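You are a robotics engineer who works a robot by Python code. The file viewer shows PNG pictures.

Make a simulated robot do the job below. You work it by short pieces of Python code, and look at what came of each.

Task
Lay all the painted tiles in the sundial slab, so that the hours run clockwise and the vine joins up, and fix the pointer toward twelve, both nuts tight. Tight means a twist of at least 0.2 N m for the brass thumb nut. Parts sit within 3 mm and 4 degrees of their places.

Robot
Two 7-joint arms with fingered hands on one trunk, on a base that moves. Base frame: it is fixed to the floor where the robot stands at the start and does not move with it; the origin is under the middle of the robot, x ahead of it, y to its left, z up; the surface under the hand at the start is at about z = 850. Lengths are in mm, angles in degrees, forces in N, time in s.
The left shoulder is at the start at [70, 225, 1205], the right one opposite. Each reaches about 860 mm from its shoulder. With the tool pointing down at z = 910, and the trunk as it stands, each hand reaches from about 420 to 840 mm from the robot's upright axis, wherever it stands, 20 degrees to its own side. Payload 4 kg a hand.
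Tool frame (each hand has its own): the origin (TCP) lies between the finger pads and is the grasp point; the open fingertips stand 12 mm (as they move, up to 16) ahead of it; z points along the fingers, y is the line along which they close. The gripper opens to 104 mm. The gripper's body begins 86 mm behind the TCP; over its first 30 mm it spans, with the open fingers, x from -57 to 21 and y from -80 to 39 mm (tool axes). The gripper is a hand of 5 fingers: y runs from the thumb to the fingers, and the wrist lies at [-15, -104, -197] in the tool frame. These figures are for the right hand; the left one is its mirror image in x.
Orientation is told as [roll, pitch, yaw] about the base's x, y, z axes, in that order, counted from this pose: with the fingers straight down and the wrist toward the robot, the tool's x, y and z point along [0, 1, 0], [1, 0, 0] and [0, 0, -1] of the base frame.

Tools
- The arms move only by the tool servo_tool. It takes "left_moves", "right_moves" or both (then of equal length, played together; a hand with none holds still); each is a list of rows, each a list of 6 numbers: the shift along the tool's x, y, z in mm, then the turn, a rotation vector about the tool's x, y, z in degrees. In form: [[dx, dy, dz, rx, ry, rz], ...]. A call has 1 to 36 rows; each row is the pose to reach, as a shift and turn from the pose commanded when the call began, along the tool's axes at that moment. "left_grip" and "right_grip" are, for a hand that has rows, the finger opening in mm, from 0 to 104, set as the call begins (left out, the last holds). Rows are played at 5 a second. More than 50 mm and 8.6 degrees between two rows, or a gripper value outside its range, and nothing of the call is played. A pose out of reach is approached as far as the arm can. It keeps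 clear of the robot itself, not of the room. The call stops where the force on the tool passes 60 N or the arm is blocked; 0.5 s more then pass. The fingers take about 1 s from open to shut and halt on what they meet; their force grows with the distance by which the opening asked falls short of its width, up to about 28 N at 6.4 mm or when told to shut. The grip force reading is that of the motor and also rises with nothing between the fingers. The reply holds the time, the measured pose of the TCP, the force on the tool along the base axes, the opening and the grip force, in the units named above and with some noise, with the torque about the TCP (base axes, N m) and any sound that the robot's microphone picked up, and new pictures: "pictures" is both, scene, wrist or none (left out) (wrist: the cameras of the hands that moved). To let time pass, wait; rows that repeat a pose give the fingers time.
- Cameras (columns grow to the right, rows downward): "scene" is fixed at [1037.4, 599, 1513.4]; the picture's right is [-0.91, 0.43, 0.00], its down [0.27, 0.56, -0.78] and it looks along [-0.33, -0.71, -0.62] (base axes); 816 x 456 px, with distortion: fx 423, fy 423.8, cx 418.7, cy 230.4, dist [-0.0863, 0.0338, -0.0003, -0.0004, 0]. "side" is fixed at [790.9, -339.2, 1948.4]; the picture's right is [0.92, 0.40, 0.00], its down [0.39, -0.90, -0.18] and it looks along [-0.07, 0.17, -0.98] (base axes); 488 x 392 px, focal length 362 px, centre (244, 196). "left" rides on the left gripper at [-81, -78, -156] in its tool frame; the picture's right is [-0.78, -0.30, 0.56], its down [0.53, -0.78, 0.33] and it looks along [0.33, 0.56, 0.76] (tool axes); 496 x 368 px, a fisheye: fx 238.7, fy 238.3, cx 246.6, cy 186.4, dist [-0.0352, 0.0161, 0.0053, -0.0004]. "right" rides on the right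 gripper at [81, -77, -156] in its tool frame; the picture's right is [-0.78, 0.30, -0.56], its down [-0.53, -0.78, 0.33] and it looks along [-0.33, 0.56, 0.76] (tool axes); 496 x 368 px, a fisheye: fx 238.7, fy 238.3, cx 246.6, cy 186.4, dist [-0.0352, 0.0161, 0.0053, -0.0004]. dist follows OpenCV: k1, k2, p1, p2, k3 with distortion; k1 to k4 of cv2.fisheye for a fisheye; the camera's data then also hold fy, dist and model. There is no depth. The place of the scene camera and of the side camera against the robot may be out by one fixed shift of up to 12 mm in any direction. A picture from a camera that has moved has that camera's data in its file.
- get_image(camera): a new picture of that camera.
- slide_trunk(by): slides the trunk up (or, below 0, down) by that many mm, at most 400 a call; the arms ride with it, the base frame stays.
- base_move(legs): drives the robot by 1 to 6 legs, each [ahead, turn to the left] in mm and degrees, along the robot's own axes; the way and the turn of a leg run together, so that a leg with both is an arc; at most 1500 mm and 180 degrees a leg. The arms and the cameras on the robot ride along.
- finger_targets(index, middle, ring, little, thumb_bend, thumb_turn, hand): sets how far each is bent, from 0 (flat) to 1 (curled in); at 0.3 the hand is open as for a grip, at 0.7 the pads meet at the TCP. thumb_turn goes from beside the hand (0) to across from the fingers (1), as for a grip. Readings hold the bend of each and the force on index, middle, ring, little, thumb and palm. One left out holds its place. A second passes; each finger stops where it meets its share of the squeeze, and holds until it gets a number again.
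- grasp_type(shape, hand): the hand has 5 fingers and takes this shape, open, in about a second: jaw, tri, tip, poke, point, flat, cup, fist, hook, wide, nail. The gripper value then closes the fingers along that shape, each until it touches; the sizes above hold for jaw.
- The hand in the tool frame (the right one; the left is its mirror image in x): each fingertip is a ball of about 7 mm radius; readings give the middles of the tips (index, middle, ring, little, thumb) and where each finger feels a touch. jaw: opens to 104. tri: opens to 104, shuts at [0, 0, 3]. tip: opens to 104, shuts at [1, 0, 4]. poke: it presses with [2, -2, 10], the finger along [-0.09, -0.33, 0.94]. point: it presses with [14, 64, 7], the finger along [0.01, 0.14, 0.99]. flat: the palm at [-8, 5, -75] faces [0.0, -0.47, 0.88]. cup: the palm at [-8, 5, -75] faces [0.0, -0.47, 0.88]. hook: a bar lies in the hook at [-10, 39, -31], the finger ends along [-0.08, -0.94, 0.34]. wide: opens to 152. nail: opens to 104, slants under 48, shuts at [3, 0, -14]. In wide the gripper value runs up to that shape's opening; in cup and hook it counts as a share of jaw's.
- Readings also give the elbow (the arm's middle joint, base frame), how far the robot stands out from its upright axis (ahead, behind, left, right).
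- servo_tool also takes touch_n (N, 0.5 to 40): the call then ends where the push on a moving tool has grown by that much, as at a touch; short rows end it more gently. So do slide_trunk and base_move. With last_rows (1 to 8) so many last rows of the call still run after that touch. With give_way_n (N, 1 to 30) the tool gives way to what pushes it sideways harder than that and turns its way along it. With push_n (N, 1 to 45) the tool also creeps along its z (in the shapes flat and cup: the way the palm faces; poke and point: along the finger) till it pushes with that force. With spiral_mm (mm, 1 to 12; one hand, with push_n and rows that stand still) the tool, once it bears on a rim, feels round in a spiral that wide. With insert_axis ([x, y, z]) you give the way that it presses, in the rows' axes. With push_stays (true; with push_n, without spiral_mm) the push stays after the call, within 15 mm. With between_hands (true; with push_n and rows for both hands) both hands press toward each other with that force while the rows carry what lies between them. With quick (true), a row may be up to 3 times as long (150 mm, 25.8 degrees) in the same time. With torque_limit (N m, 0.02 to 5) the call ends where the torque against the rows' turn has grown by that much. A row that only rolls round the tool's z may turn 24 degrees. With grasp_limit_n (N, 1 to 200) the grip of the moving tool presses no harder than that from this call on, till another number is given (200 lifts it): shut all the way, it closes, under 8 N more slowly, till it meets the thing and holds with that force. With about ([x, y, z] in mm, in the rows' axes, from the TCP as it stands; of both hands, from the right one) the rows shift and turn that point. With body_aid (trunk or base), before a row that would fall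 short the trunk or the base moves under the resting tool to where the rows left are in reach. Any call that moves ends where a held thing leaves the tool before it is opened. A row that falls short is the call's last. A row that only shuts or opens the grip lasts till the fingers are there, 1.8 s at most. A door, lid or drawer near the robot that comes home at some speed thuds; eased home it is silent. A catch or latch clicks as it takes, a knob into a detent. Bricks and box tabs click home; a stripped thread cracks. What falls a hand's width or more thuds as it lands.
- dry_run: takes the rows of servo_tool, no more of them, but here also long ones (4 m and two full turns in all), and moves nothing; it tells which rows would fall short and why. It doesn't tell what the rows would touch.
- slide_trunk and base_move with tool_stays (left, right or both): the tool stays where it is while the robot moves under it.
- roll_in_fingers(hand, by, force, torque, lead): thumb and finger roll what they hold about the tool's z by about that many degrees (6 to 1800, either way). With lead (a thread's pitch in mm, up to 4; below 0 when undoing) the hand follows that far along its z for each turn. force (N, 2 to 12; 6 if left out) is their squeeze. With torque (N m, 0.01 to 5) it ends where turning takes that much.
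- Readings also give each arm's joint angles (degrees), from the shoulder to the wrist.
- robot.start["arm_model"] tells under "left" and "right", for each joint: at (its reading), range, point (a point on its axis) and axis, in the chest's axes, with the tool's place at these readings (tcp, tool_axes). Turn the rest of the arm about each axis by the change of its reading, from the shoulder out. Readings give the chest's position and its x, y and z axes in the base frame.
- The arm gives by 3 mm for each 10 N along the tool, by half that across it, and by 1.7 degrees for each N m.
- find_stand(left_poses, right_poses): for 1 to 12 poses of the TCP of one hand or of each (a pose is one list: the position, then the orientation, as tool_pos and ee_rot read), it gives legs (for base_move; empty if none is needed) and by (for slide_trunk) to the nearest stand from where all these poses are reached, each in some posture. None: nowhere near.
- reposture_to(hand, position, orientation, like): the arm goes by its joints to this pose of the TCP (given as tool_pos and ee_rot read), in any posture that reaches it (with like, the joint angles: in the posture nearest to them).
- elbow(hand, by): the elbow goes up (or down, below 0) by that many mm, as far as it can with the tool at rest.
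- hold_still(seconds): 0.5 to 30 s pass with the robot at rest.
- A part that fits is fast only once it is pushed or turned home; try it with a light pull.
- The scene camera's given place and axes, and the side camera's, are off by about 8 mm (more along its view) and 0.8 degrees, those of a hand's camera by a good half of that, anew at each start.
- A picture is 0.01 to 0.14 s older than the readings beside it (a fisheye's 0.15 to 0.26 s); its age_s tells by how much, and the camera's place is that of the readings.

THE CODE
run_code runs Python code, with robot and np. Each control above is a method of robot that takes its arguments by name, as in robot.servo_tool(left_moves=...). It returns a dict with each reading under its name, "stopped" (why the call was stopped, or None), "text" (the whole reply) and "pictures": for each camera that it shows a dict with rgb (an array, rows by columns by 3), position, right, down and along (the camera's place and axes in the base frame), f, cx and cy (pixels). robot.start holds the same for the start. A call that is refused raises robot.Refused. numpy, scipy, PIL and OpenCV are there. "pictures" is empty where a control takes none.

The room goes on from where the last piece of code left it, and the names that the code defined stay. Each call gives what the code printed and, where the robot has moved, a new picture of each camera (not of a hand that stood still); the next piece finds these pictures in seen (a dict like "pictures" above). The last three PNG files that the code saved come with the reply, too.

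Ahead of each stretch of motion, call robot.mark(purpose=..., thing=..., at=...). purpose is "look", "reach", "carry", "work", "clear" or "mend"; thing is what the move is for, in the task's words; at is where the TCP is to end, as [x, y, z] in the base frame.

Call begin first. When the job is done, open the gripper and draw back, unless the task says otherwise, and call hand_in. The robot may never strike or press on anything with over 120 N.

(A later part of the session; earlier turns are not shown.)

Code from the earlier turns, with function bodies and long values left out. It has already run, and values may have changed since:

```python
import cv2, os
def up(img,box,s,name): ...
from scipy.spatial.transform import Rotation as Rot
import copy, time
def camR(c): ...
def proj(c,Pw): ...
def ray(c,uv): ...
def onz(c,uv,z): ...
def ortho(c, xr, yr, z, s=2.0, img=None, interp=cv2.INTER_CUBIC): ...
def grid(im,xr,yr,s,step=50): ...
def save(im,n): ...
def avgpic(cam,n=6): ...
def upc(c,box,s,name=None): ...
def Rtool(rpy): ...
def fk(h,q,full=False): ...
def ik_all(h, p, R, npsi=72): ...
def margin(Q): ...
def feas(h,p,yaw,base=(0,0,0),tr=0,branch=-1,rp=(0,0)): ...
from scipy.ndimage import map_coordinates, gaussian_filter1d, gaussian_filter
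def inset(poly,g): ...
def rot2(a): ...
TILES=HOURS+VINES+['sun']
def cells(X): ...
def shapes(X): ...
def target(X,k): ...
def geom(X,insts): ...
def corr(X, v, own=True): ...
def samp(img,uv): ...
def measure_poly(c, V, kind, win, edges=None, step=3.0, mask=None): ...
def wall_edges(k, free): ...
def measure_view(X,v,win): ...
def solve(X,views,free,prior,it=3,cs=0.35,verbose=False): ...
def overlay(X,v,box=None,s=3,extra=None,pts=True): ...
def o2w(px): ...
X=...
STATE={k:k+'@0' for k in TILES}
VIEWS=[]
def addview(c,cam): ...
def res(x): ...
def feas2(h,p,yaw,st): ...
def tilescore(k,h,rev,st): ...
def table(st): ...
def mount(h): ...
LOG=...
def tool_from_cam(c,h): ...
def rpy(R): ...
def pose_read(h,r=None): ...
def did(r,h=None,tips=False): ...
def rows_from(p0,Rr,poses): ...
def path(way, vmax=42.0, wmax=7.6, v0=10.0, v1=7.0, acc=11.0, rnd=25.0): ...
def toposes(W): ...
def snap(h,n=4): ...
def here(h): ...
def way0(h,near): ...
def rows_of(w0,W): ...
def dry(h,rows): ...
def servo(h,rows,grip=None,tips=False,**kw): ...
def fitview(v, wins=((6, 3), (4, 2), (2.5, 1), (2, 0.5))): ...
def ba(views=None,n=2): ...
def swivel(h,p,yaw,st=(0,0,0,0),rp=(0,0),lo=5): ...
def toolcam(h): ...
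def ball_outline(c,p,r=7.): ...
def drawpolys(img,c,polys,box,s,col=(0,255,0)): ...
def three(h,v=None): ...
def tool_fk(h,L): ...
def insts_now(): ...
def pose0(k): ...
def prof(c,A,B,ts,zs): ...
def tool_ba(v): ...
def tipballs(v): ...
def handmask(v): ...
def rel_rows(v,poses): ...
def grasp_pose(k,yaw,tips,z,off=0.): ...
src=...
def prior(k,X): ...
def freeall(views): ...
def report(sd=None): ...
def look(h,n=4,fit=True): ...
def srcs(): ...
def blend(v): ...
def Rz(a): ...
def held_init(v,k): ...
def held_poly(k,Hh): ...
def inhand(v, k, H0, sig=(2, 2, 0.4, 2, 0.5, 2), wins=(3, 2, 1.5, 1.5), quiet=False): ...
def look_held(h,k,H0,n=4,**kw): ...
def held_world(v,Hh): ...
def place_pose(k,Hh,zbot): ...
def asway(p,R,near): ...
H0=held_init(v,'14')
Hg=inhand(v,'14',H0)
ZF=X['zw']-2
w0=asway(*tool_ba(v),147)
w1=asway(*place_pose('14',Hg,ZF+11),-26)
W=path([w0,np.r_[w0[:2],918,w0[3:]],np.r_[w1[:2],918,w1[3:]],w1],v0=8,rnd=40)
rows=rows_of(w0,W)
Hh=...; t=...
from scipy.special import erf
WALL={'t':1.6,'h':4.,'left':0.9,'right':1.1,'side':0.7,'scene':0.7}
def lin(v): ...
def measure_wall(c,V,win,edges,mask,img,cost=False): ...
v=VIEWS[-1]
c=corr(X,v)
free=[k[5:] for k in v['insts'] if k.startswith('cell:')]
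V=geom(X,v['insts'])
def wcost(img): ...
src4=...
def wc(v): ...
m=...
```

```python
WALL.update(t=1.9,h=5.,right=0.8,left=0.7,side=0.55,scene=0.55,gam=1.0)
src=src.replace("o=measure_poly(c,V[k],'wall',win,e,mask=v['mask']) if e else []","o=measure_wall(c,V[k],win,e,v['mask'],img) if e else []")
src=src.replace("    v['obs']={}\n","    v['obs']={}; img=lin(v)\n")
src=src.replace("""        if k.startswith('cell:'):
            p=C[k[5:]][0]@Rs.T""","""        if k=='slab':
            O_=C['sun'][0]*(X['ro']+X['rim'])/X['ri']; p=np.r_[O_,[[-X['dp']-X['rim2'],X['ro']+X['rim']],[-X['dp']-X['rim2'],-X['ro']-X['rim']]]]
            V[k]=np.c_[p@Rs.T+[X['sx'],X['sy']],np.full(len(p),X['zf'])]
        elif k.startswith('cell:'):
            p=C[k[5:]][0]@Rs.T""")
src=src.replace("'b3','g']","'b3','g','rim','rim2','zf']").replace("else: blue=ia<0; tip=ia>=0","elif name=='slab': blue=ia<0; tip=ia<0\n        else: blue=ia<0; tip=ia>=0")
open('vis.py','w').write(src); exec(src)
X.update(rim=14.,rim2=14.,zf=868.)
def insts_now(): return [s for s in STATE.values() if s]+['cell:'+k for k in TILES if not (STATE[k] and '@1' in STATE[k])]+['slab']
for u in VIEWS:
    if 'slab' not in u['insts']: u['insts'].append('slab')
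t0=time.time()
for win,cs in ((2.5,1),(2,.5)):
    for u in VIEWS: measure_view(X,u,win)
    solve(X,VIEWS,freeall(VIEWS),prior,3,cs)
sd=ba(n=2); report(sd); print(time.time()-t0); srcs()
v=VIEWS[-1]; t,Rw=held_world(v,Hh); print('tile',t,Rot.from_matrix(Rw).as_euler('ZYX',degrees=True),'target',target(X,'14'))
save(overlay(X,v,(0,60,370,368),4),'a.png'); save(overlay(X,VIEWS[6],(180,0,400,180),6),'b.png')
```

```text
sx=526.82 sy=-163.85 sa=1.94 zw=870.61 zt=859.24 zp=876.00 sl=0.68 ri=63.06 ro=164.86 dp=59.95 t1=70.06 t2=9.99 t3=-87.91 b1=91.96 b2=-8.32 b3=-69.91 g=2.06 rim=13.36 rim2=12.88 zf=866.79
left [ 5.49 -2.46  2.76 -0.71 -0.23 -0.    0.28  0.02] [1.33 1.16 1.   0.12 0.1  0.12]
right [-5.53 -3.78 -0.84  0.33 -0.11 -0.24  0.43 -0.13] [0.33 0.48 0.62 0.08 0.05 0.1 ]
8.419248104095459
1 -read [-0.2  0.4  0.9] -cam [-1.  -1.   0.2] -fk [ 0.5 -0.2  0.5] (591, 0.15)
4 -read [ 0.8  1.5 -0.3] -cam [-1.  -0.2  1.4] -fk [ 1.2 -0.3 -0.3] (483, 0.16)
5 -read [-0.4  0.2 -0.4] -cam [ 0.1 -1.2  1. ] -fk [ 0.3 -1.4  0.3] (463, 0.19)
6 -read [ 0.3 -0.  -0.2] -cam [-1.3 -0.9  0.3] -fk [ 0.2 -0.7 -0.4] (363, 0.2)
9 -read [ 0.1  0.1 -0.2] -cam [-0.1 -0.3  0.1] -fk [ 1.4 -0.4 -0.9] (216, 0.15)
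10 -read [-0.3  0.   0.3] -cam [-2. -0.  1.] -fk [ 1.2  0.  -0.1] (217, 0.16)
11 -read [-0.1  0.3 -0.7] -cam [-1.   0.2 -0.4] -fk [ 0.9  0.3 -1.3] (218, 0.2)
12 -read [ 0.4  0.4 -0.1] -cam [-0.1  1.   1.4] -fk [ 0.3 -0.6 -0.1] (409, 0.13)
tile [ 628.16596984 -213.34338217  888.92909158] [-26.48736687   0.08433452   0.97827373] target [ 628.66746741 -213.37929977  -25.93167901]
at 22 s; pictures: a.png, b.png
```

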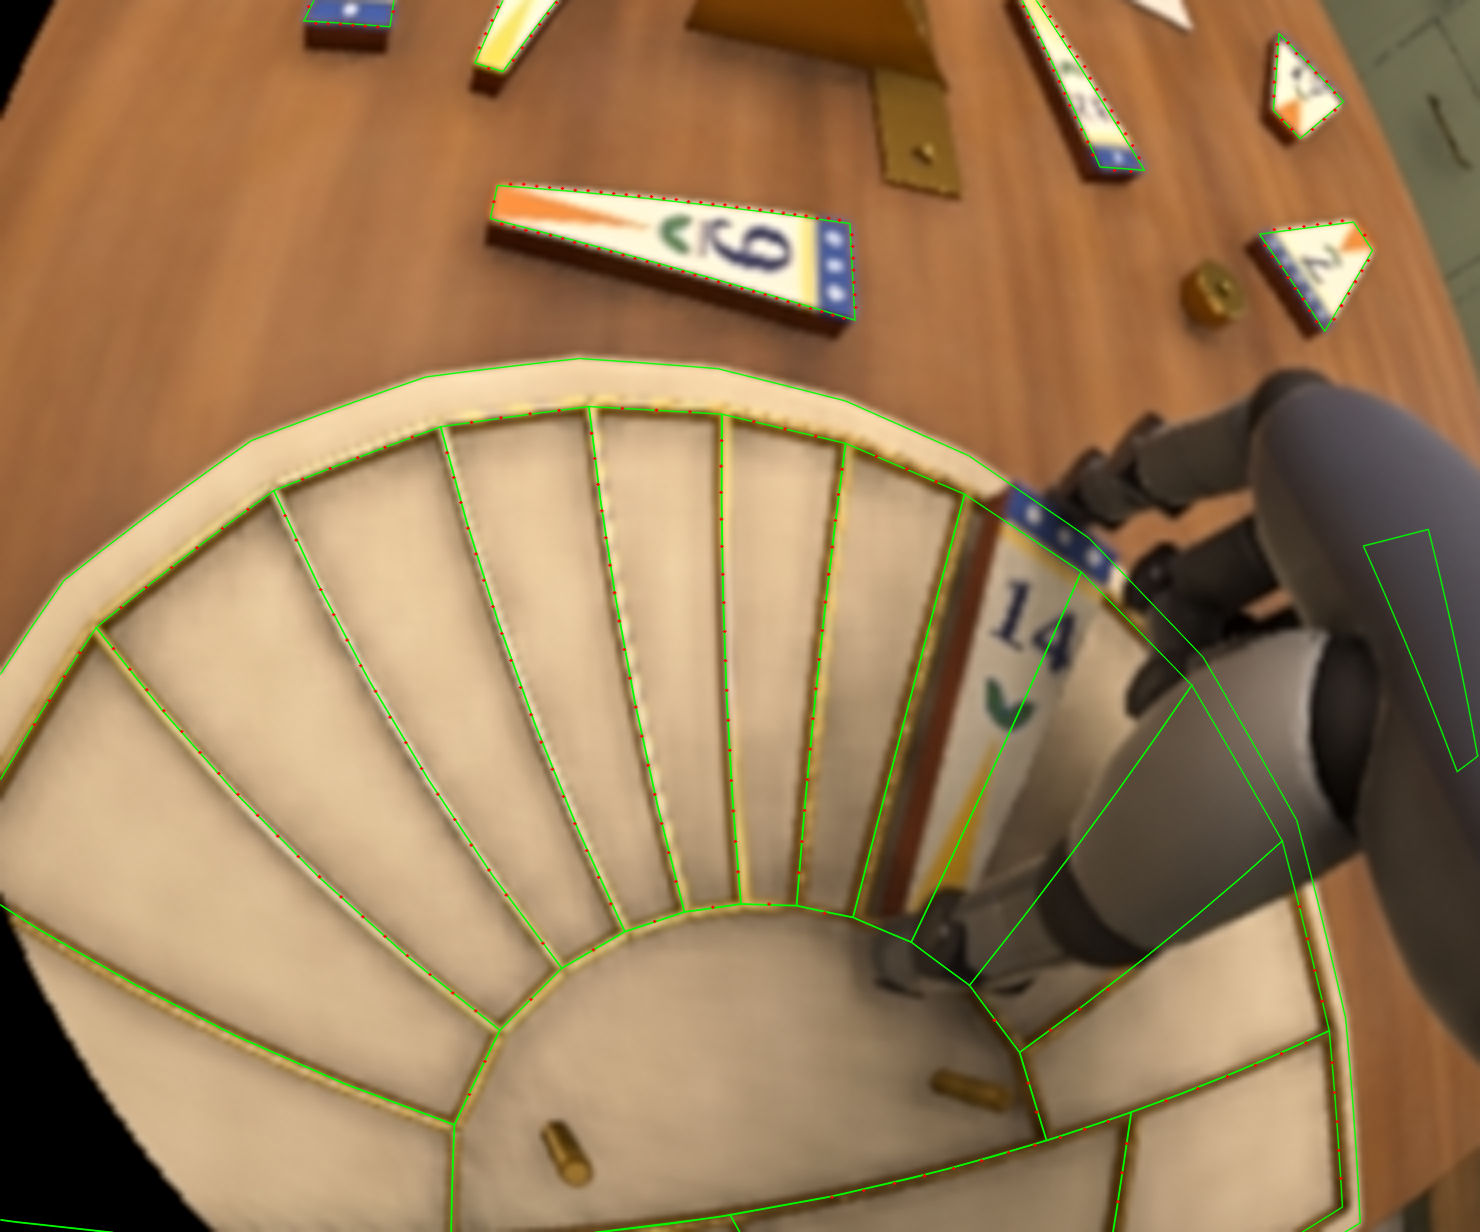

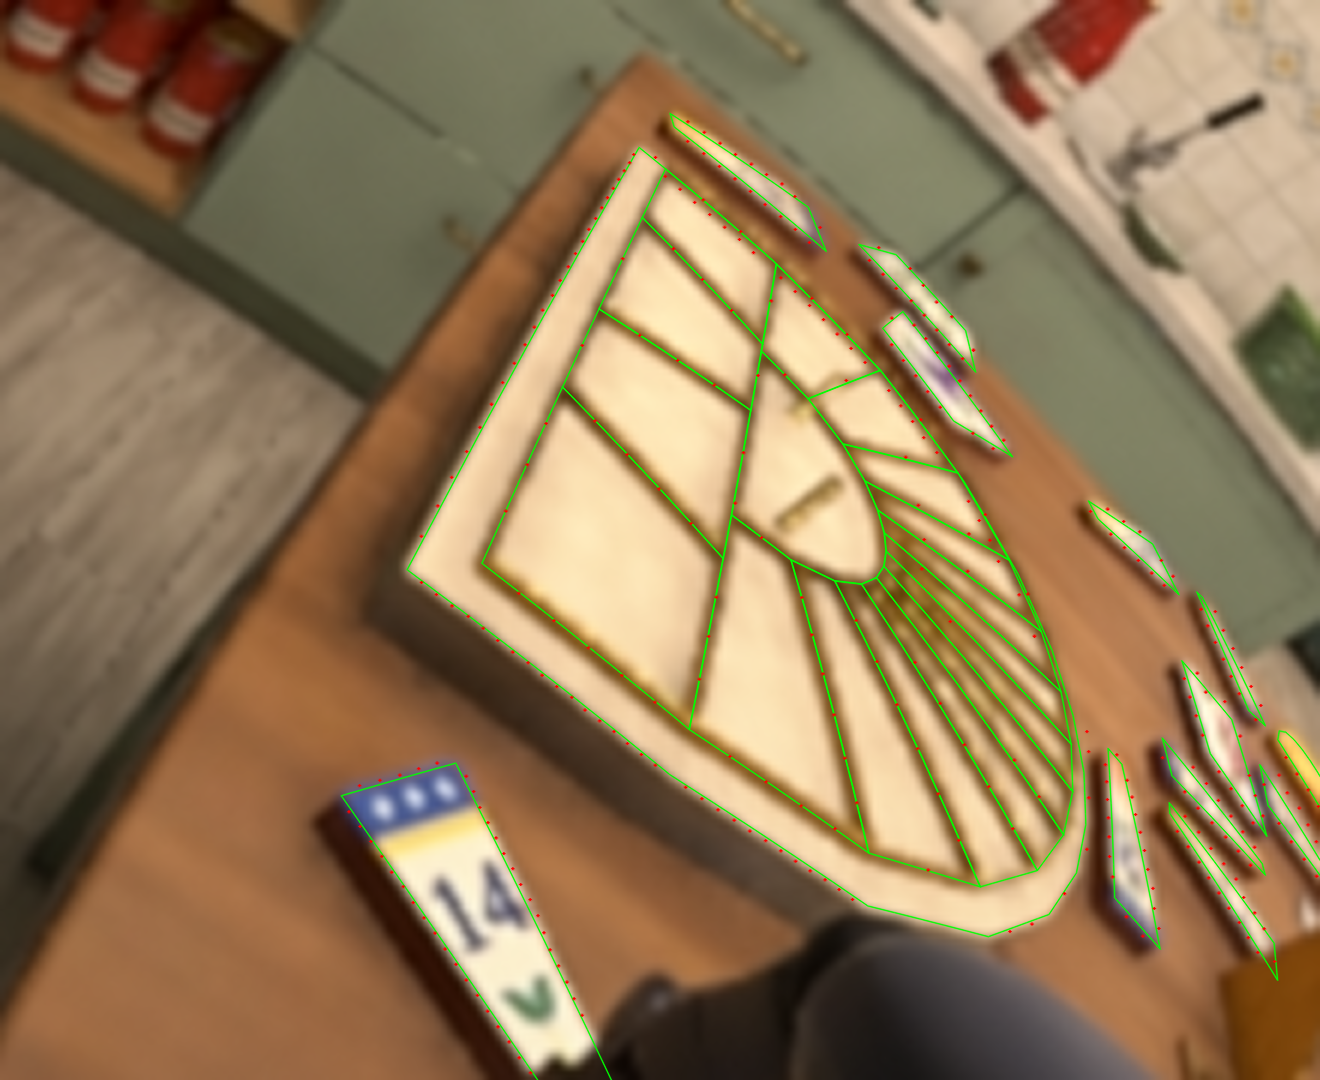

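```python
old="""    if (q[:,2]/np.linalg.norm(q,axis=1)<0.3).any(): return np.zeros((0,8))
    ar=np.sum(uvV[:,0]*np.roll(uvV[:,1],-1)-uvV[:,1]*np.roll(uvV[:,0],-1))
    for i in (range(n) if edges is None else edges):
        j=(i+1)%n; L="""
new="""    bad=q[:,2]/np.linalg.norm(q,axis=1)<0.2
    ar=np.sum(np.cross(V-V.mean(0),np.roll(V,-1,0)-V.mean(0)),0)@(V.mean(0)-c['position'])
    for i in (range(n) if edges is None else edges):
        j=(i+1)%n
        if bad[i] or bad[j]: continue
        L="""
assert old in src; src=src.replace(old,new); open('vis.py','w').write(src); exec(src)
src4=src4.replace("    if (q[:,2]/np.linalg.norm(q,axis=1)<0.3).any(): return np.zeros((0,9))\n","    bad=q[:,2]/np.linalg.norm(q,axis=1)<0.2\n").replace("if L<10: continue","if L<10 or bad[i] or bad[j]: continue")
Wk=dict(WALL); exec(src4); WALL=Wk
sd=ba(n=2); report(sd); print([u['rms'] for u in VIEWS])
v=VIEWS[-1]; Hh=inhand(v,'14',H0,sig=(2,2,0.4,1,0.4,2)); t,Rw=held_world(v,Hh); print('tile',t,Rot.from_matrix(Rw).as_euler('ZYX',degrees=True),'target',target(X,'14'))
ZF=867.5
rows=rel_rows(v,[place_pose('14',Hh,ZF+z) for z in (9.5,7.5,6.3,5.3,4.3,3.3,2.3,1.3,0.3,-0.5)]); print(np.round(rows,2)[[0,-1]])
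r=servo('right',rows,touch_n=2.0,tips=True); print(r.get('right_touch'))
v,H2=look_held('right','14',Hh); sd=ba(n=1)
t,Rw=held_world(v,H2); print('tile',t,Rot.from_matrix(Rw).as_euler('ZYX',degrees=True),'target',target(X,'14'))
p,R=tool_ba(v); save(overlay(X,v,(160,140,340,330),7,extra=[held_poly('14',H2)@R.T+p]),'a.png'); save(upc(v,(160,140,340,330),7),'b.png')
```

```text
sx=526.85 sy=-163.86 sa=1.95 zw=870.58 zt=859.24 zp=876.00 sl=0.68 ri=63.07 ro=164.84 dp=59.95 t1=70.10 t2=10.06 t3=-87.84 b1=92.04 b2=-8.29 b3=-69.88 g=2.07 rim=13.38 rim2=12.91 zf=866.86
left [ 5.44 -2.25  2.98 -0.68 -0.22  0.01  0.28  0.03] [1.3  1.15 0.99 0.11 0.1  0.12]
right [-5.5  -3.79 -0.82  0.33 -0.11 -0.24  0.44 -0.13] [0.33 0.48 0.62 0.08 0.05 0.1 ]
[(533, 0.14), (591, 0.16), (527, 0.11), (625, 0.11), (483, 0.15), (462, 0.19), (363, 0.21), (528, 0.11), (627, 0.11), (217, 0.15), (216, 0.17), (218, 0.2), (534, 0.12)]
   in hand: change [-0.03  0.28  0.08 -0.25 -0.06 -0.58] origin [0.62 0.34 1.62] n 69 rms 0.11 per edge [0, 23, 4, 42]
tile [ 628.35248152 -213.29796623  888.8938066 ] [-26.43514269   0.09054804   1.23238779] target [ 628.70153971 -213.36719426  -25.92367509]
[[ 0.08  0.35  1.88 -0.08 -1.23 -0.51]
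 [-0.16  0.36 11.88 -0.08 -1.23 -0.51]]
t=23.7 right pos [627.7, -214.1, 882.1] rot [0.3, 0.0, -25.8] F [-0.1, -0.2, 1.6] gap 94.3 ff [9.7, 0.0, 0.1, 0.1, 10.7, 0.0] | stopped: stopped in row 7 (right hand): the force on the tool changed by as much as was asked; the commanded pose now lies on the row's line, as far along as the tool got
    tips [[1.2, 54.4, 4.3], [-9.4, -1.7, -59.1], [-25.1, -4.5, -66.0], [-36.9, -6.7, -70.2], [0.4, -54.4, 3.0]] q [62.1, 37.3, -71.8, 91.2, 32.2, -82.0, 78.4] elbow [316.2, -407.5, 1084.5]
[[1.8, 49.8, 1.3], None, None, None, [-0.2, -49.8, 1.1]]
   in hand: change [ 0.4   0.25  0.05 -1.17 -0.04  1.12] origin [0.87 0.74 1.57] n 66 rms 0.12 per edge [0, 22, 2, 42]
view 13 [-0.38 -0.78 -0.12 -0.05 -0.12 -0.15] (530, 0.12)
tile [ 629.75117429 -213.09423518  881.02844394] [-24.78833724   0.04828911  -0.88603614] target [ 628.48599596 -213.42772596  -25.89777721]
at 24 s; pictures: scene, right, side, a.png, b.png
```

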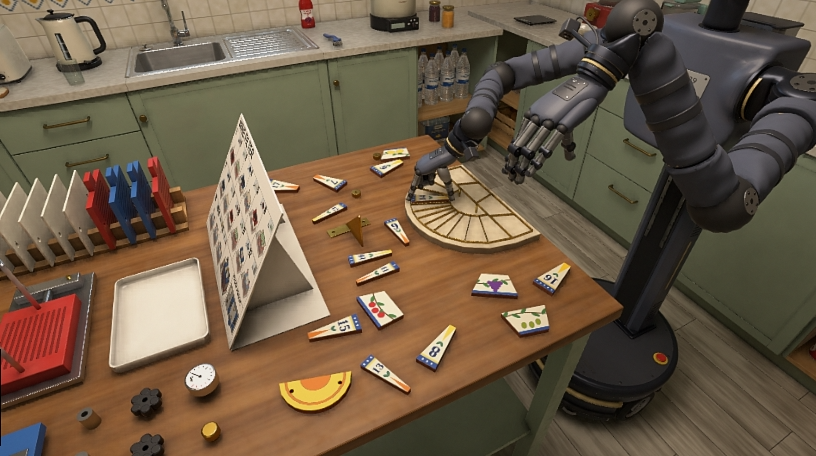

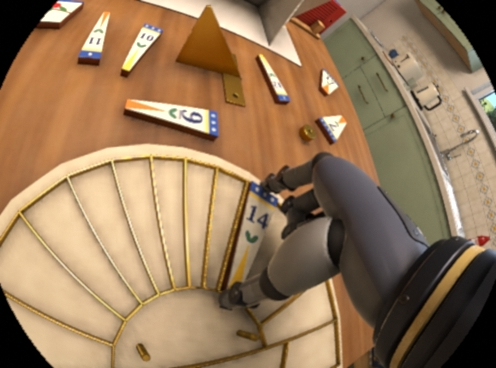

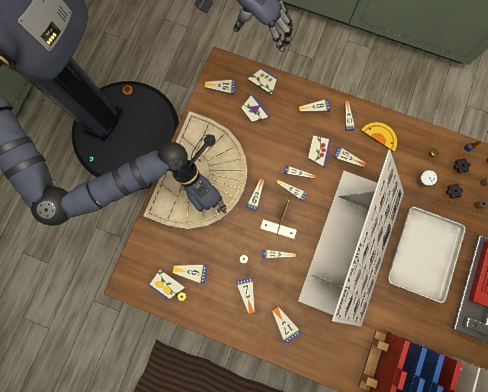

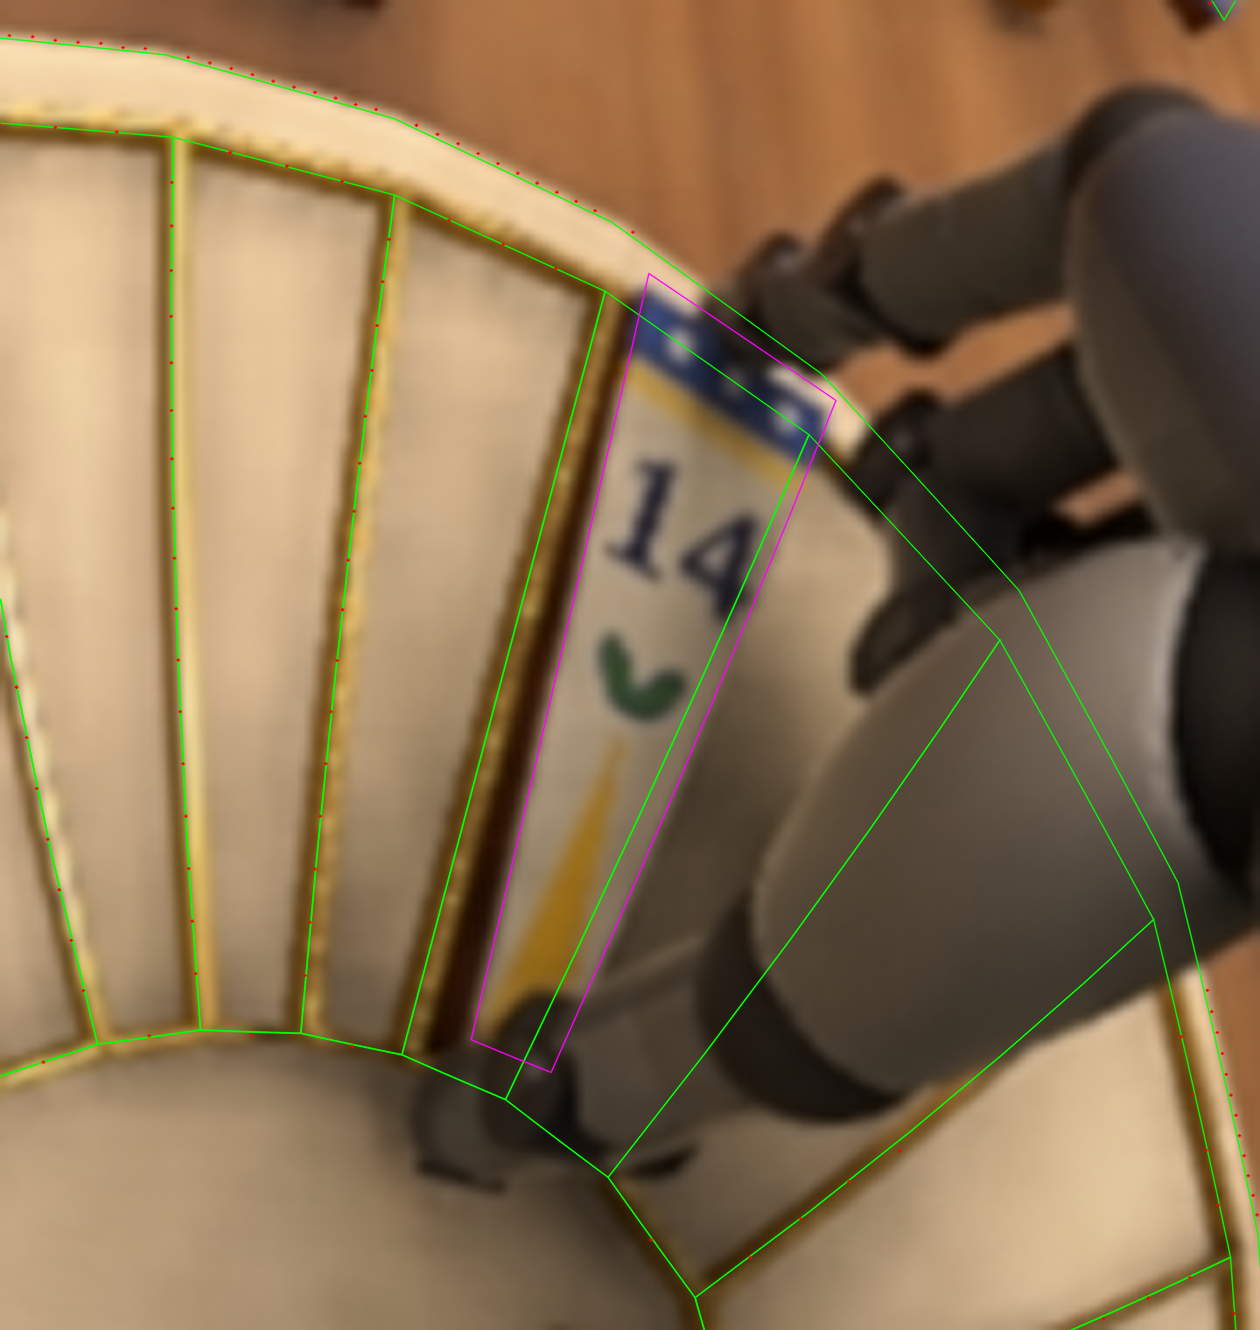

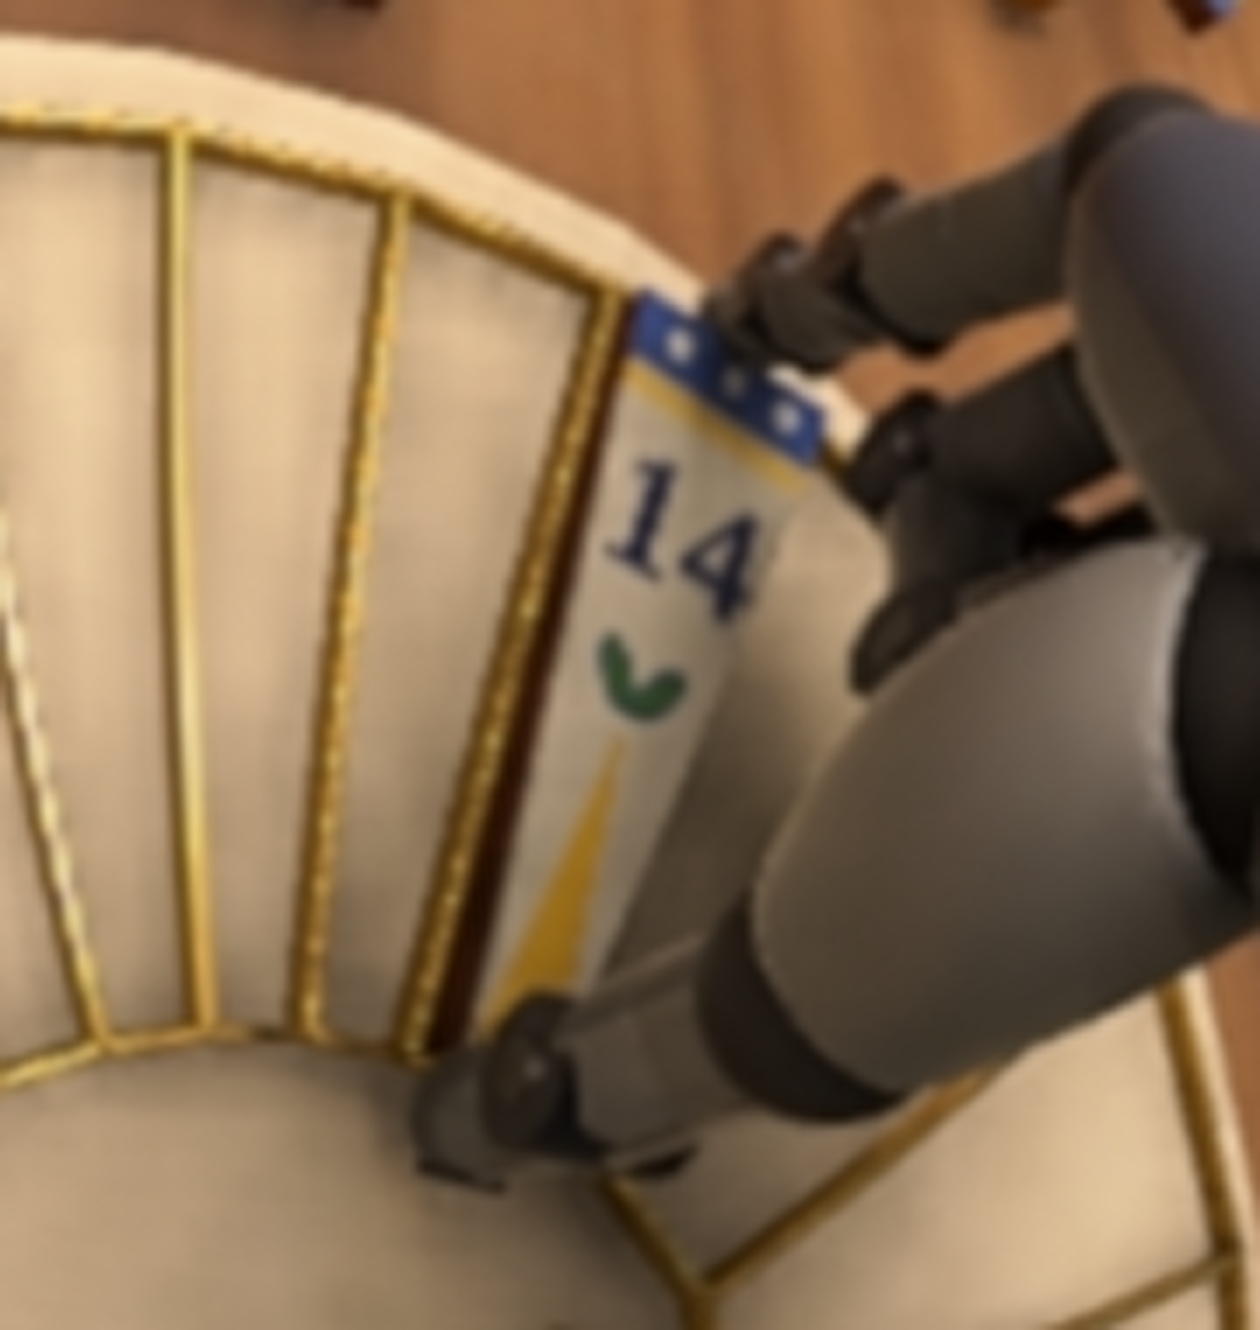

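```python
src5=r'''
def tilegrid(k,st=0.6,mg=1.3):
    S=shapes(X)[k][0]; lo=S.min(0); hi=S.max(0)
    U,Vv=np.meshgrid(np.arange(lo[0],hi[0],st),np.arange(lo[1],hi[1],st),indexing='ij'); Q=inset(S,mg); m=np.ones(U.shape,bool)
    sg=np.sign(np.sum(Q[:,0]*np.roll(Q[:,1],-1)-Q[:,1]*np.roll(Q[:,0],-1)))
    for a,b in zip(Q,np.roll(Q,-1,0)): m&=sg*((b[0]-a[0])*(Vv-a[1])-(b[1]-a[1])*(U-a[0]))>0
    return np.stack([U,Vv,0*U],-1),m
def texture(c,img,mask,G,Hh):
    uv=proj(c,G@Hh[1].T+Hh[0]); H,W=img.shape[:2]
    val=np.stack([map_coordinates(img[...,i],[uv[...,1],uv[...,0]],order=3,mode='nearest',prefilter=False) for i in range(3)],-1)
    ok=(uv[...,0]>2)&(uv[...,0]<W-3)&(uv[...,1]>2)&(uv[...,1]<H-3)
    ok&=~mask[np.clip(uv[...,1].round().astype(int),0,H-1),np.clip(uv[...,0].round().astype(int),0,W-1)]
    return val,ok
def logimg(v): return np.log(np.clip(v['rgb'],0,255)+12.)
def make_tpl(k,c,v,Hh):
    G,m=tilegrid(k); val,ok=texture(c,logimg(v),v.get('hmask',v['mask']),G,Hh); return dict(G=G,m=m&ok,val=val)
def align(tpl,c,v,H0,sig,its=8,quiet=False,tag=''):
    img=logimg(v); mask=v.get('hmask',v['mask']); G=tpl['G']; sig=np.array(sig,float); x=np.zeros(6)
    mk=lambda x:(H0[0]+H0[1]@x[:3],H0[1]@Rot.from_rotvec(np.radians(x[3:])).as_matrix())
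    for it in range(its):
        val,ok=texture(c,img,mask,G,mk(x)); m=(ok&tpl['m']).astype(float); den=gaussian_filter(m,6)+1e-6
        bl=2.0 if it<2 else 0.01
        def hp(a):
            a=a-gaussian_filter(a*m[...,None],(6,6,0))/den[...,None]
            return (gaussian_filter(a*m[...,None],(bl,bl,0)))[m>0].ravel()
        A,Bv=hp(val),hp(tpl['val']); gain=np.sqrt(A@A/(Bv@Bv)); r=A-gain*Bv
        J=np.stack([hp(texture(c,img,mask,G,mk(x+e*0.05))[0]-val)/0.05 for e in np.eye(6)],1)
        s=max(1.48*np.median(np.abs(r)),0.02); w=1/(1+(r/(3*s))**2)/s**2/40
        x=x-np.linalg.solve(J.T@(J*w[:,None])+np.diag(1/sig**2),J.T@(w*r)+x/sig**2)
    ncc=A@Bv/np.sqrt((A@A)*(Bv@Bv))
    if not quiet: print('   %spattern fit: change'%tag,x.round(2),'ncc %.3f'%ncc,'n',int(m.sum()))
    return mk(x),ncc
def show_tile(v,k,Hh):
    t,Rw=held_world(v,Hh); b=target(X,k); e=Rot.from_matrix(Rz(-b[2])@Rw).as_euler('ZYX',degrees=True); d=Rz(-b[2])@(t-np.r_[b[:2],ZF+10])
    print('   tile %s vs cell: along %.2f across %.2f height %.2f yaw %.2f tilt %.1f %.1f'%(k,*d,*e)); return d,e
'''
exec(src5)
vg=VIEWS[11]; tc=toolcam('right')
Hg=inhand(vg,'14',held_init(vg,'14') if STATE['14'] else H0,sig=(1,1,0.1,0.1,0.1,1))
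TPL={'14':make_tpl('14',tc,vg,Hg)}
t0=time.time()
for u in VIEWS[12:14]:
    Hh,_=align(TPL['14'],tc,u,Hg,(1,1,0.4,2,0.5,1)); show_tile(u,'14',Hh)
print(time.time()-t0)
```

```text
in hand: change [-1.18  0.14  0.01 -0.02 -0.01  0.12] origin [ 0.47 -0.81  1.68] n 80 rms 0.2 per edge [0, 34, 4, 42]
   pattern fit: change [-0.03  0.05 -0.37  0.17  0.1  -0.34] ncc 0.973 n 4485
   tile 14 vs cell: along -1.45 across -0.34 height 10.93 yaw -0.19 tilt 0.2 1.6
   pattern fit: change [-0.67  0.07 -0.83 -0.43  0.54  0.39] ncc 0.966 n 4513
   tile 14 vs cell: along -1.23 across 0.51 height 2.59 yaw 1.08 tilt 0.7 0.1
1.1194870471954346
at 24 s; pictures: none, as the robot has not moved
```

```python
def world_pose(k_inst,z): return np.array([X[k_inst+'x'],X[k_inst+'y'],z]),Rz(X[k_inst+'a'])
v9=VIEWS[9]; TPL['14']=make_tpl('14',corr(X,v9),v9,world_pose('14@0',X['zt']))
Hg2,_=align(TPL['14'],tc,vg,Hg,(1.5,1.5,0.1,0.1,0.1,1)); print(Hg2[0])
for u in VIEWS[12:14]:
    Hh,_=align(TPL['14'],tc,u,Hg2,(1,1,0.4,2,0.5,1)); d,e=show_tile(u,'14',Hh)
robot.mark(purpose='clear',thing='hour tile 14',at=[628.,-214.,930.])
r=servo('right',[[0,0,0,0,0,0]],grip=104,tips=True); print(r.get('right_touch'),[l for l in r['text'].split('\n') if 'sound' in l or 'hear' in l])
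def placed(k):
    STATE[k]=k+'@1'; b=target(X,k); X[k+'@1x'],X[k+'@1y'],X[k+'@1a']=b
X['zp']=877.4
c=snap('right'); v=addview(c,'right'); v['read']=LOG[-1]; blend(v); v['hmask']=handmask(v)
V=geom(X,['cell:14'])['cell:14']; m=np.zeros(v['hmask'].shape,np.uint8); cv2.fillConvexPoly(m,cv2.convexHull(proj(corr(X,v),np.r_[V,V+[0,0,8]]).round().astype(np.int32)),1)
v['mask']=v['hmask']|(cv2.dilate(m,np.ones((9,9),np.uint8))>0); print(fitview(v,((3,2),(2,1),(1.5,.4))))
p,R=tool_ba(v); b=target(X,'14'); Hc=(R.T@(np.r_[b[:2],ZF+10]-p),R.T@Rz(b[2]))
Hh,_=align(TPL['14'],tc,v,Hc,(1.5,1.5,2,3,2,1.5)); show_tile(v,'14',Hh)
save(upc(v,(160,140,340,330),7),'b.png')
```

```text
pattern fit: change [ 0.13 -0.17 -0.01 -0.05  0.05 -0.21] ncc 0.981 n 4556
[ 0.2964394  -0.68187579  1.6944651 ]
   pattern fit: change [-0.03  0.09 -0.32 -0.38  0.27 -0.43] ncc 0.968 n 4489
   tile 14 vs cell: along -1.33 across -0.48 height 10.96 yaw -0.49 tilt 0.4 1.0
   pattern fit: change [-0.76  0.19 -0.62 -1.    0.71  0.34] ncc 0.960 n 4554
   tile 14 vs cell: along -1.19 across 0.46 height 2.79 yaw 0.81 tilt 0.9 -0.5
t=25.2 right pos [627.2, -213.7, 881.8] rot [0.4, 0.0, -25.7] F [0.4, 0.8, 0.0] gap 102.4 ff [0.0, 0.0, 0.0, 0.0, 0.0, 0.0] | stopped: None
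    tips [[0.1, 57.4, 2.9], [-8.7, -4.0, -48.2], [-24.5, -5.3, -57.1], [-37.9, -7.7, -63.3], [0.0, -59.2, 2.0]] q [62.0, 37.3, -71.8, 91.4, 32.1, -82.0, 78.6] elbow [316.2, -407.5, 1084.5]
None []
(array([-0.11, -0.1 , -0.04,  0.13, -0.07, -0.  ]), (532, 0.11))
   pattern fit: change [-0.38 -0.81 -0.09 -1.16 -0.47  0.96] ncc 0.937 n 4788
   tile 14 vs cell: along -0.38 across -0.81 height -0.10 yaw 0.97 tilt -0.5 -1.2
at 25 s; pictures: scene, right, side, b.png
```

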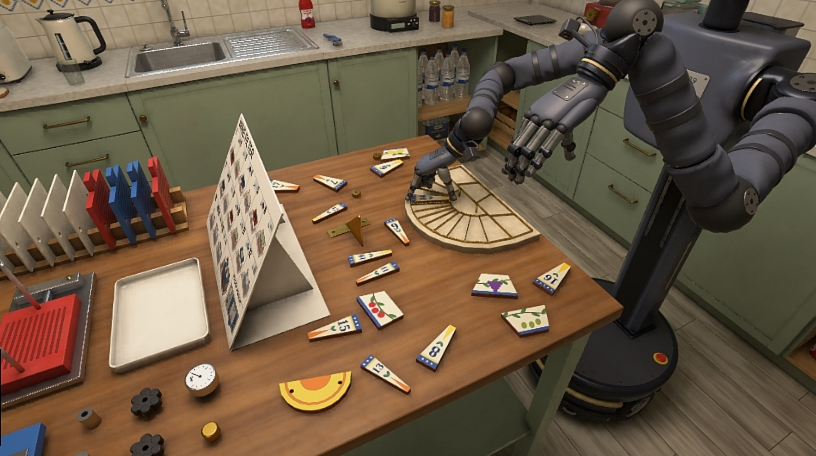

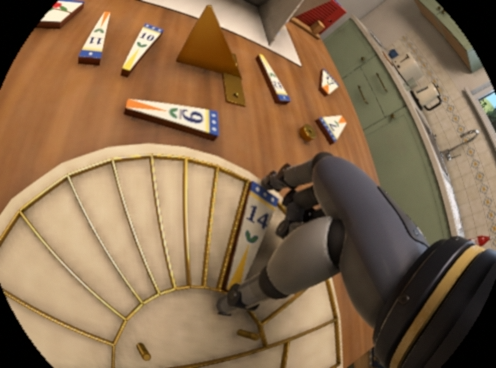

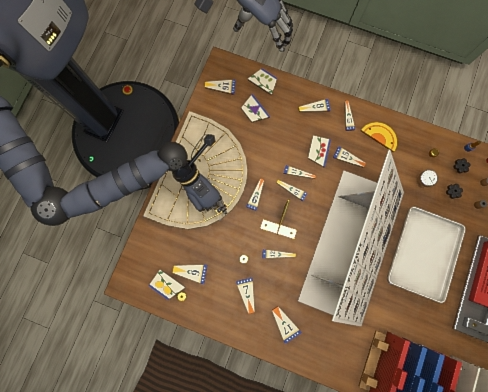

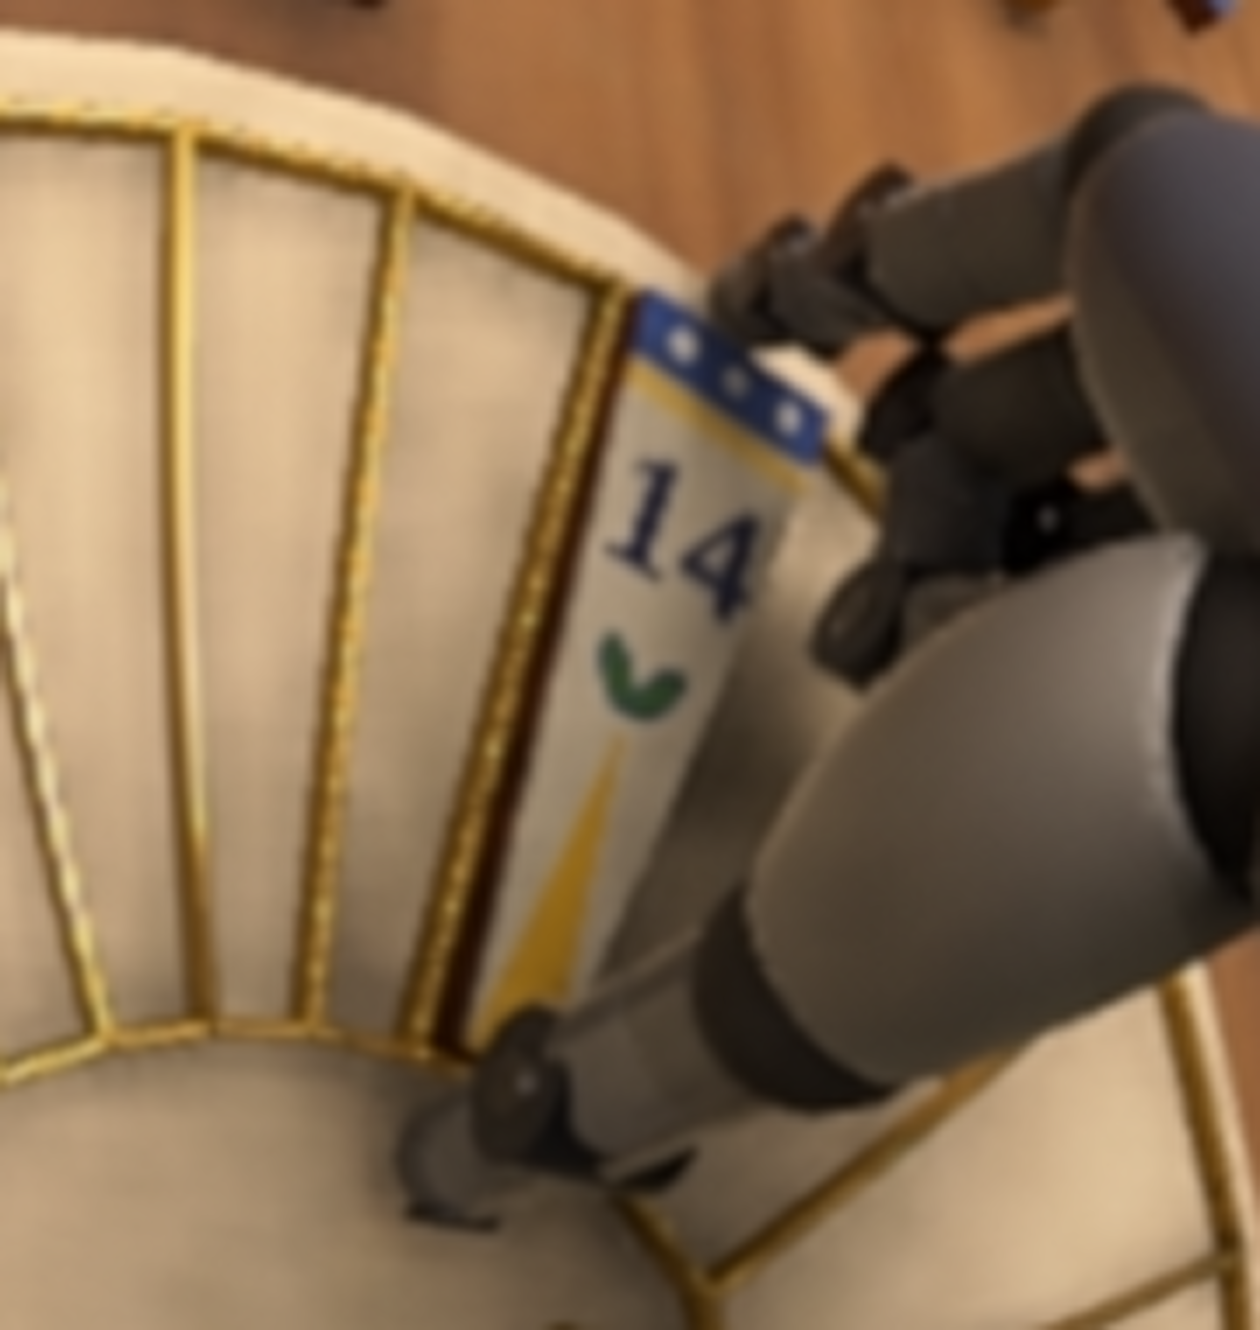

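```python
placed('14')
def tilescore(k,h,rev,st,tilt=0):
    a=pose0(k); b=target(X,k); y0=a[2]+180*rev; y1=b[2]+180*rev
    mid=st[2]+(75 if h=='right' else -75); w=lambda y:(y-mid+180)%360-180+mid
    y0,y1=w(y0),w(y1)
    s=min(feas2(h,(a[0],a[1],860),y0,st),feas2(h,(a[0],a[1],915),y0,st),feas2(h,(b[0],b[1],880),y1,st),feas2(h,(b[0],b[1],920),y1,st))
    if s>0:
        for t in (.25,.5,.75): s=min(s,feas2(h,(a[0]+(b[0]-a[0])*t,a[1]+(b[1]-a[1])*t,920),y0+(y1-y0)*t,st))
    return s,y0,y1
def table(st,hs=('left','right')):
    for h in hs:
        o=[]
        for k in TILES:
            if '@0' not in (STATE[k] or ''): continue
            s=max([tilescore(k,h,r,st) for r in (0,1)]); 
            if s[0]>3: o.append('%s:%d(%d>%d)'%(k,*s))
        if o: print(st,h[0],' '.join(o))
table((0,0,-31,0),['left']); table((60,-36,-31,0),['left']); table((60,-36,-31,80),['left'])
for hd in (-31,-20): table((215,-130,hd,0),['left']); table((215,-130,hd,90),['left'])
for hd in (0,15,30,45,60): table((215,-130,hd,0),['right']); table((215,-130,hd,90),['right'])
for hd in (0,10): table((220,-220,hd,0),['right'])
```

```text
(0, 0, -31, 0) l 8:23(31>43) 9:25(-87>29) 10:29(-7>17) grape:17(-120>1) olive:21(-101>1)
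(60, -36, -31, 0) l 8:19(31>43) 9:23(-87>29) 10:24(-7>17) 11:24(8>-172) grape:8(59>-178) olive:8(-101>1) cherry:31(9>-178)
(60, -36, -31, 80) l 8:18(31>43) 9:23(-87>29) 10:28(-7>17) 11:27(8>-172) grape:15(59>-178) olive:15(-101>1) cherry:30(9>-178)
(215, -130, -31, 0) l 7:6(-53>-118) 8:16(-148>-136) 10:17(-187>-162) 11:20(8>-172) 12:30(20>-183) 13:7(-242>-193) 15:27(-3>-220) cherry:15(9>-178)
(215, -130, -31, 90) l 7:14(-53>-118) 8:23(-148>-136) 9:6(-87>29) 10:18(-187>-162) 11:27(8>-172) 12:36(20>-183) 13:12(-242>-193) 15:29(-3>-220) 16:11(-161>-237) lemon:9(-100>-178) olive:8(-281>-178) cherry:22(9>-178)
(215, -130, -20, 0) l 8:17(-148>-136) 9:5(-87>29) 10:12(-187>-162) 11:27(8>-172) 12:30(20>-183) 13:10(-62>-13) 15:24(-3>-220) cherry:23(9>-178)
(215, -130, -20, 90) l 8:22(-148>-136) 9:13(-87>29) 10:16(-7>17) 11:34(8>-172) 13:18(-62>-13) 15:24(-3>-220) cherry:30(9>-178)
(215, -130, 0, 0) r 6:6(13>81) 10:17(-7>17) 12:28(20>176)
(215, -130, 0, 90) r 6:14(13>81) 12:32(20>176) 17:5(-34>-77)
(215, -130, 15, 0) r 7:13(-53>241) 9:25(92>209) 10:5(-7>17) 11:28(8>187) 12:34(20>176) lemon:7(259>181) grape:23(59>181) cherry:9(9>181)
(215, -130, 15, 90) r 6:5(13>81) 7:10(-53>241) 9:27(92>209) 10:14(-7>17) 11:32(8>187) 12:34(20>176) 17:8(-34>-77) lemon:8(259>181) grape:30(59>181)
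(215, -130, 30, 0) r 6:15(193>261) 7:17(-53>241) 9:27(92>209) 10:20(172>197) 11:31(8>187) 12:31(20>176) 15:18(-3>139) grape:11(59>181) olive:3(78>181)
(215, -130, 30, 90) r 6:21(193>261) 7:24(-53>241) 8:5(31>43) 9:32(92>209) 10:20(172>197) 11:36(8>187) 12:35(20>176) 15:19(-3>139) lemon:9(259>181) grape:19(59>181) olive:11(78>181) cherry:8(9>181)
(215, -130, 45, 0) r 6:5(193>261) 7:14(-53>241) 9:23(92>209) 10:22(172>197) 11:20(8>187) 12:21(20>176) 15:12(-3>139)
(215, -130, 45, 90) r 6:13(193>261) 7:22(-53>241) 9:31(92>209) 10:28(172>197) 11:27(8>187) 12:28(20>176) 15:19(-3>139) 16:11(198>122) lemon:6(259>181) grape:9(59>181) olive:4(78>181) cherry:3(9>181)
(215, -130, 60, 0) r 7:4(306>241) 8:11(211>223) 9:14(92>209) 10:15(172>197) 11:14(8>187) 12:15(20>176) 13:14(117>166) 15:11(-3>139)
(215, -130, 60, 90) r 6:7(193>261) 7:12(306>241) 9:22(92>209) 10:22(172>197) 11:22(8>187) 12:21(20>176) 15:19(-3>139) 16:8(198>122) cherry:3(9>181)
(220, -220, 0, 0) r 6:6(13>81)
(220, -220, 10, 0) r 7:23(126>61) 10:21(-7>17) 12:31(20>176) 17:3(-34>-77)
at 25 s; pictures: none, as the robot has not moved
```

```python
def Rgrip(yaw,tilt): return Rtool([tilt,0,yaw])
def feas3(h,p,R,st,ret=False):
    Rb=Rz(st[2]); Q,E=ik_all(h,Rb.T@(np.array(p,float)-[st[0],st[1],1205+st[3]]),Rb.T@R,36)
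    if len(Q)==0: return -99
    m=margin(Q); sg=1 if h=='left' else -1
    m[E[:,1]*sg<230]=-50; m[Q[:,5]>0]=-60; m[E[:,2]+1205+st[3]<1000]=-70; m[Q[:,1]>88]=-40
    return (m.max(),Q[np.argmax(m)]) if ret else m.max()
def tilescore(k,h,rev,st,tilt=0):
    a=pose0(k); b=target(X,k); y0=a[2]+180*rev; y1=b[2]+180*rev
    mid=st[2]+(75 if h=='right' else -75); w=lambda y:(y-mid+180)%360-180+mid
    y0,y1=w(y0),w(y1); s=99
    for t,z in ((0,860),(1,880),(0,915),(1,920),(.25,920),(.5,920),(.75,920)):
        s=min(s,feas3(h,(a[0]+(b[0]-a[0])*t,a[1]+(b[1]-a[1])*t,z),Rgrip(y0+(y1-y0)*t,tilt),st))
        if s<0: break
    return s,y0,y1,tilt
def table(st,h,ks,tilts=(0,-20,20)):
    o=[]
    for k in ks:
        c=[tilescore(k,h,r,st,t) for r in (0,1) for t in tilts]; s=max(c,key=lambda c:min(c[0],22)-abs(c[3])*0.4)
        if s[0]>3: o.append('%s:%d(%d>%d t%d)'%(k,*s))
    print(st,h[0],' '.join(o))
table((0,0,0,0),'right',['lemon','6','9']); table((80,0,0,0),'right',['lemon','6','9','10'])
L_=['16','olive','grape','8','9','10','11','12','13','15','cherry','sun']
for st in [(0,0,-20,0),(0,0,-31,0),(0,0,-31,100),(80,0,-31,80),(80,0,-40,80),(215,-80,-31,80),(215,-130,-31,80),(215,-130,-31,0)]: table(st,'left',L_)
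for st in [(215,-80,0,80),(215,-80,15,80),(215,-130,0,80),(215,-130,15,80),(215,-130,15,0),(215,-130,30,80),(215,-80,45,0),(215,-130,55,0)]: table(st,'right',['7','17','12','15','16','sun'])
```

```text
(0, 0, 0, 0) r lemon:20(-100>181 t0) 6:53(13>81 t0)
(80, 0, 0, 0) r lemon:24(-100>181 t0) 6:34(13>81 t0) 9:17(-87>29 t20) 10:30(-7>17 t0)
(0, 0, -20, 0) l 16:8(18>-57 t0) olive:28(-101>1 t0) grape:27(-120>1 t0) 8:25(31>43 t0)
(0, 0, -31, 0) l olive:21(-101>1 t0) grape:17(-120>1 t0) 8:23(31>43 t0) 9:25(-87>29 t0) 10:29(-7>17 t0)
(0, 0, -31, 100) l 16:11(18>-57 t0) olive:29(-101>1 t0) grape:26(-120>1 t0) 8:26(31>43 t0) 9:22(-87>29 t20)
(80, 0, -31, 80) l olive:14(-101>1 t0) grape:13(59>-178 t0) 8:16(31>43 t0) 9:25(-87>29 t0) 10:27(-7>17 t0) 11:28(8>-172 t0) 13:29(-62>-13 t20) cherry:38(9>-178 t20)
(80, 0, -40, 80) l olive:9(-101>1 t0) grape:8(59>-178 t0) 8:13(31>43 t0) 9:20(-87>29 t0) 10:25(-7>17 t0) 11:32(8>-172 t0) 13:26(-62>-13 t20) cherry:36(9>-178 t0)
(215, -80, -31, 80) l 16:9(-161>-237 t0) olive:5(-281>-178 t0) 8:25(-148>-136 t0) 9:16(-267>-150 t-20) 10:18(-187>-162 t0) 11:27(8>-172 t0) 12:34(20>-183 t0) 13:13(-62>-13 t0) 15:27(-3>-220 t0) cherry:23(9>-178 t0) sun:3(-282>1 t-20)
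(215, -130, -31, 80) l 16:10(-161>-237 t0) olive:6(-281>-178 t0) 8:22(-148>-136 t0) 9:15(-267>-150 t-20) 10:18(-187>-162 t0) 11:26(8>-172 t0) 12:36(20>-183 t0) 13:11(-242>-193 t0) 15:29(-3>-220 t0) cherry:21(9>-178 t0)
(215, -130, -31, 0) l 8:13(-148>-136 t0) 9:15(-267>-150 t-20) 10:17(-187>-162 t0) 11:20(8>-172 t0) 12:30(20>-183 t0) 13:3(-242>-193 t0) 15:27(-3>-220 t0) cherry:15(9>-178 t0)
(215, -80, 0, 80) r 12:30(20>176 t0)
(215, -80, 15, 80) r 7:25(-53>241 t0) 17:5(-34>-77 t0) 12:32(20>176 t0)
(215, -130, 0, 80) r 17:5(-34>-77 t0) 12:32(20>176 t0)
(215, -130, 15, 80) r 7:15(-53>241 t0) 17:7(-34>-77 t0) 12:34(20>176 t0)
(215, -130, 15, 0) r 7:13(-53>241 t0) 12:34(20>176 t0)
(215, -130, 30, 80) r 7:23(-53>241 t0) 12:35(20>176 t0) 15:24(-3>139 t0) 16:9(198>122 t-20)
(215, -80, 45, 0) r 7:14(-53>241 t0) 12:17(20>176 t0) 15:14(-3>139 t0) 16:11(198>122 t20)
(215, -130, 55, 0) r 7:6(306>241 t0) 12:16(20>176 t0) 15:10(-3>139 t0) 16:8(198>122 t20)
at 25 s; pictures: none, as the robot has not moved
```

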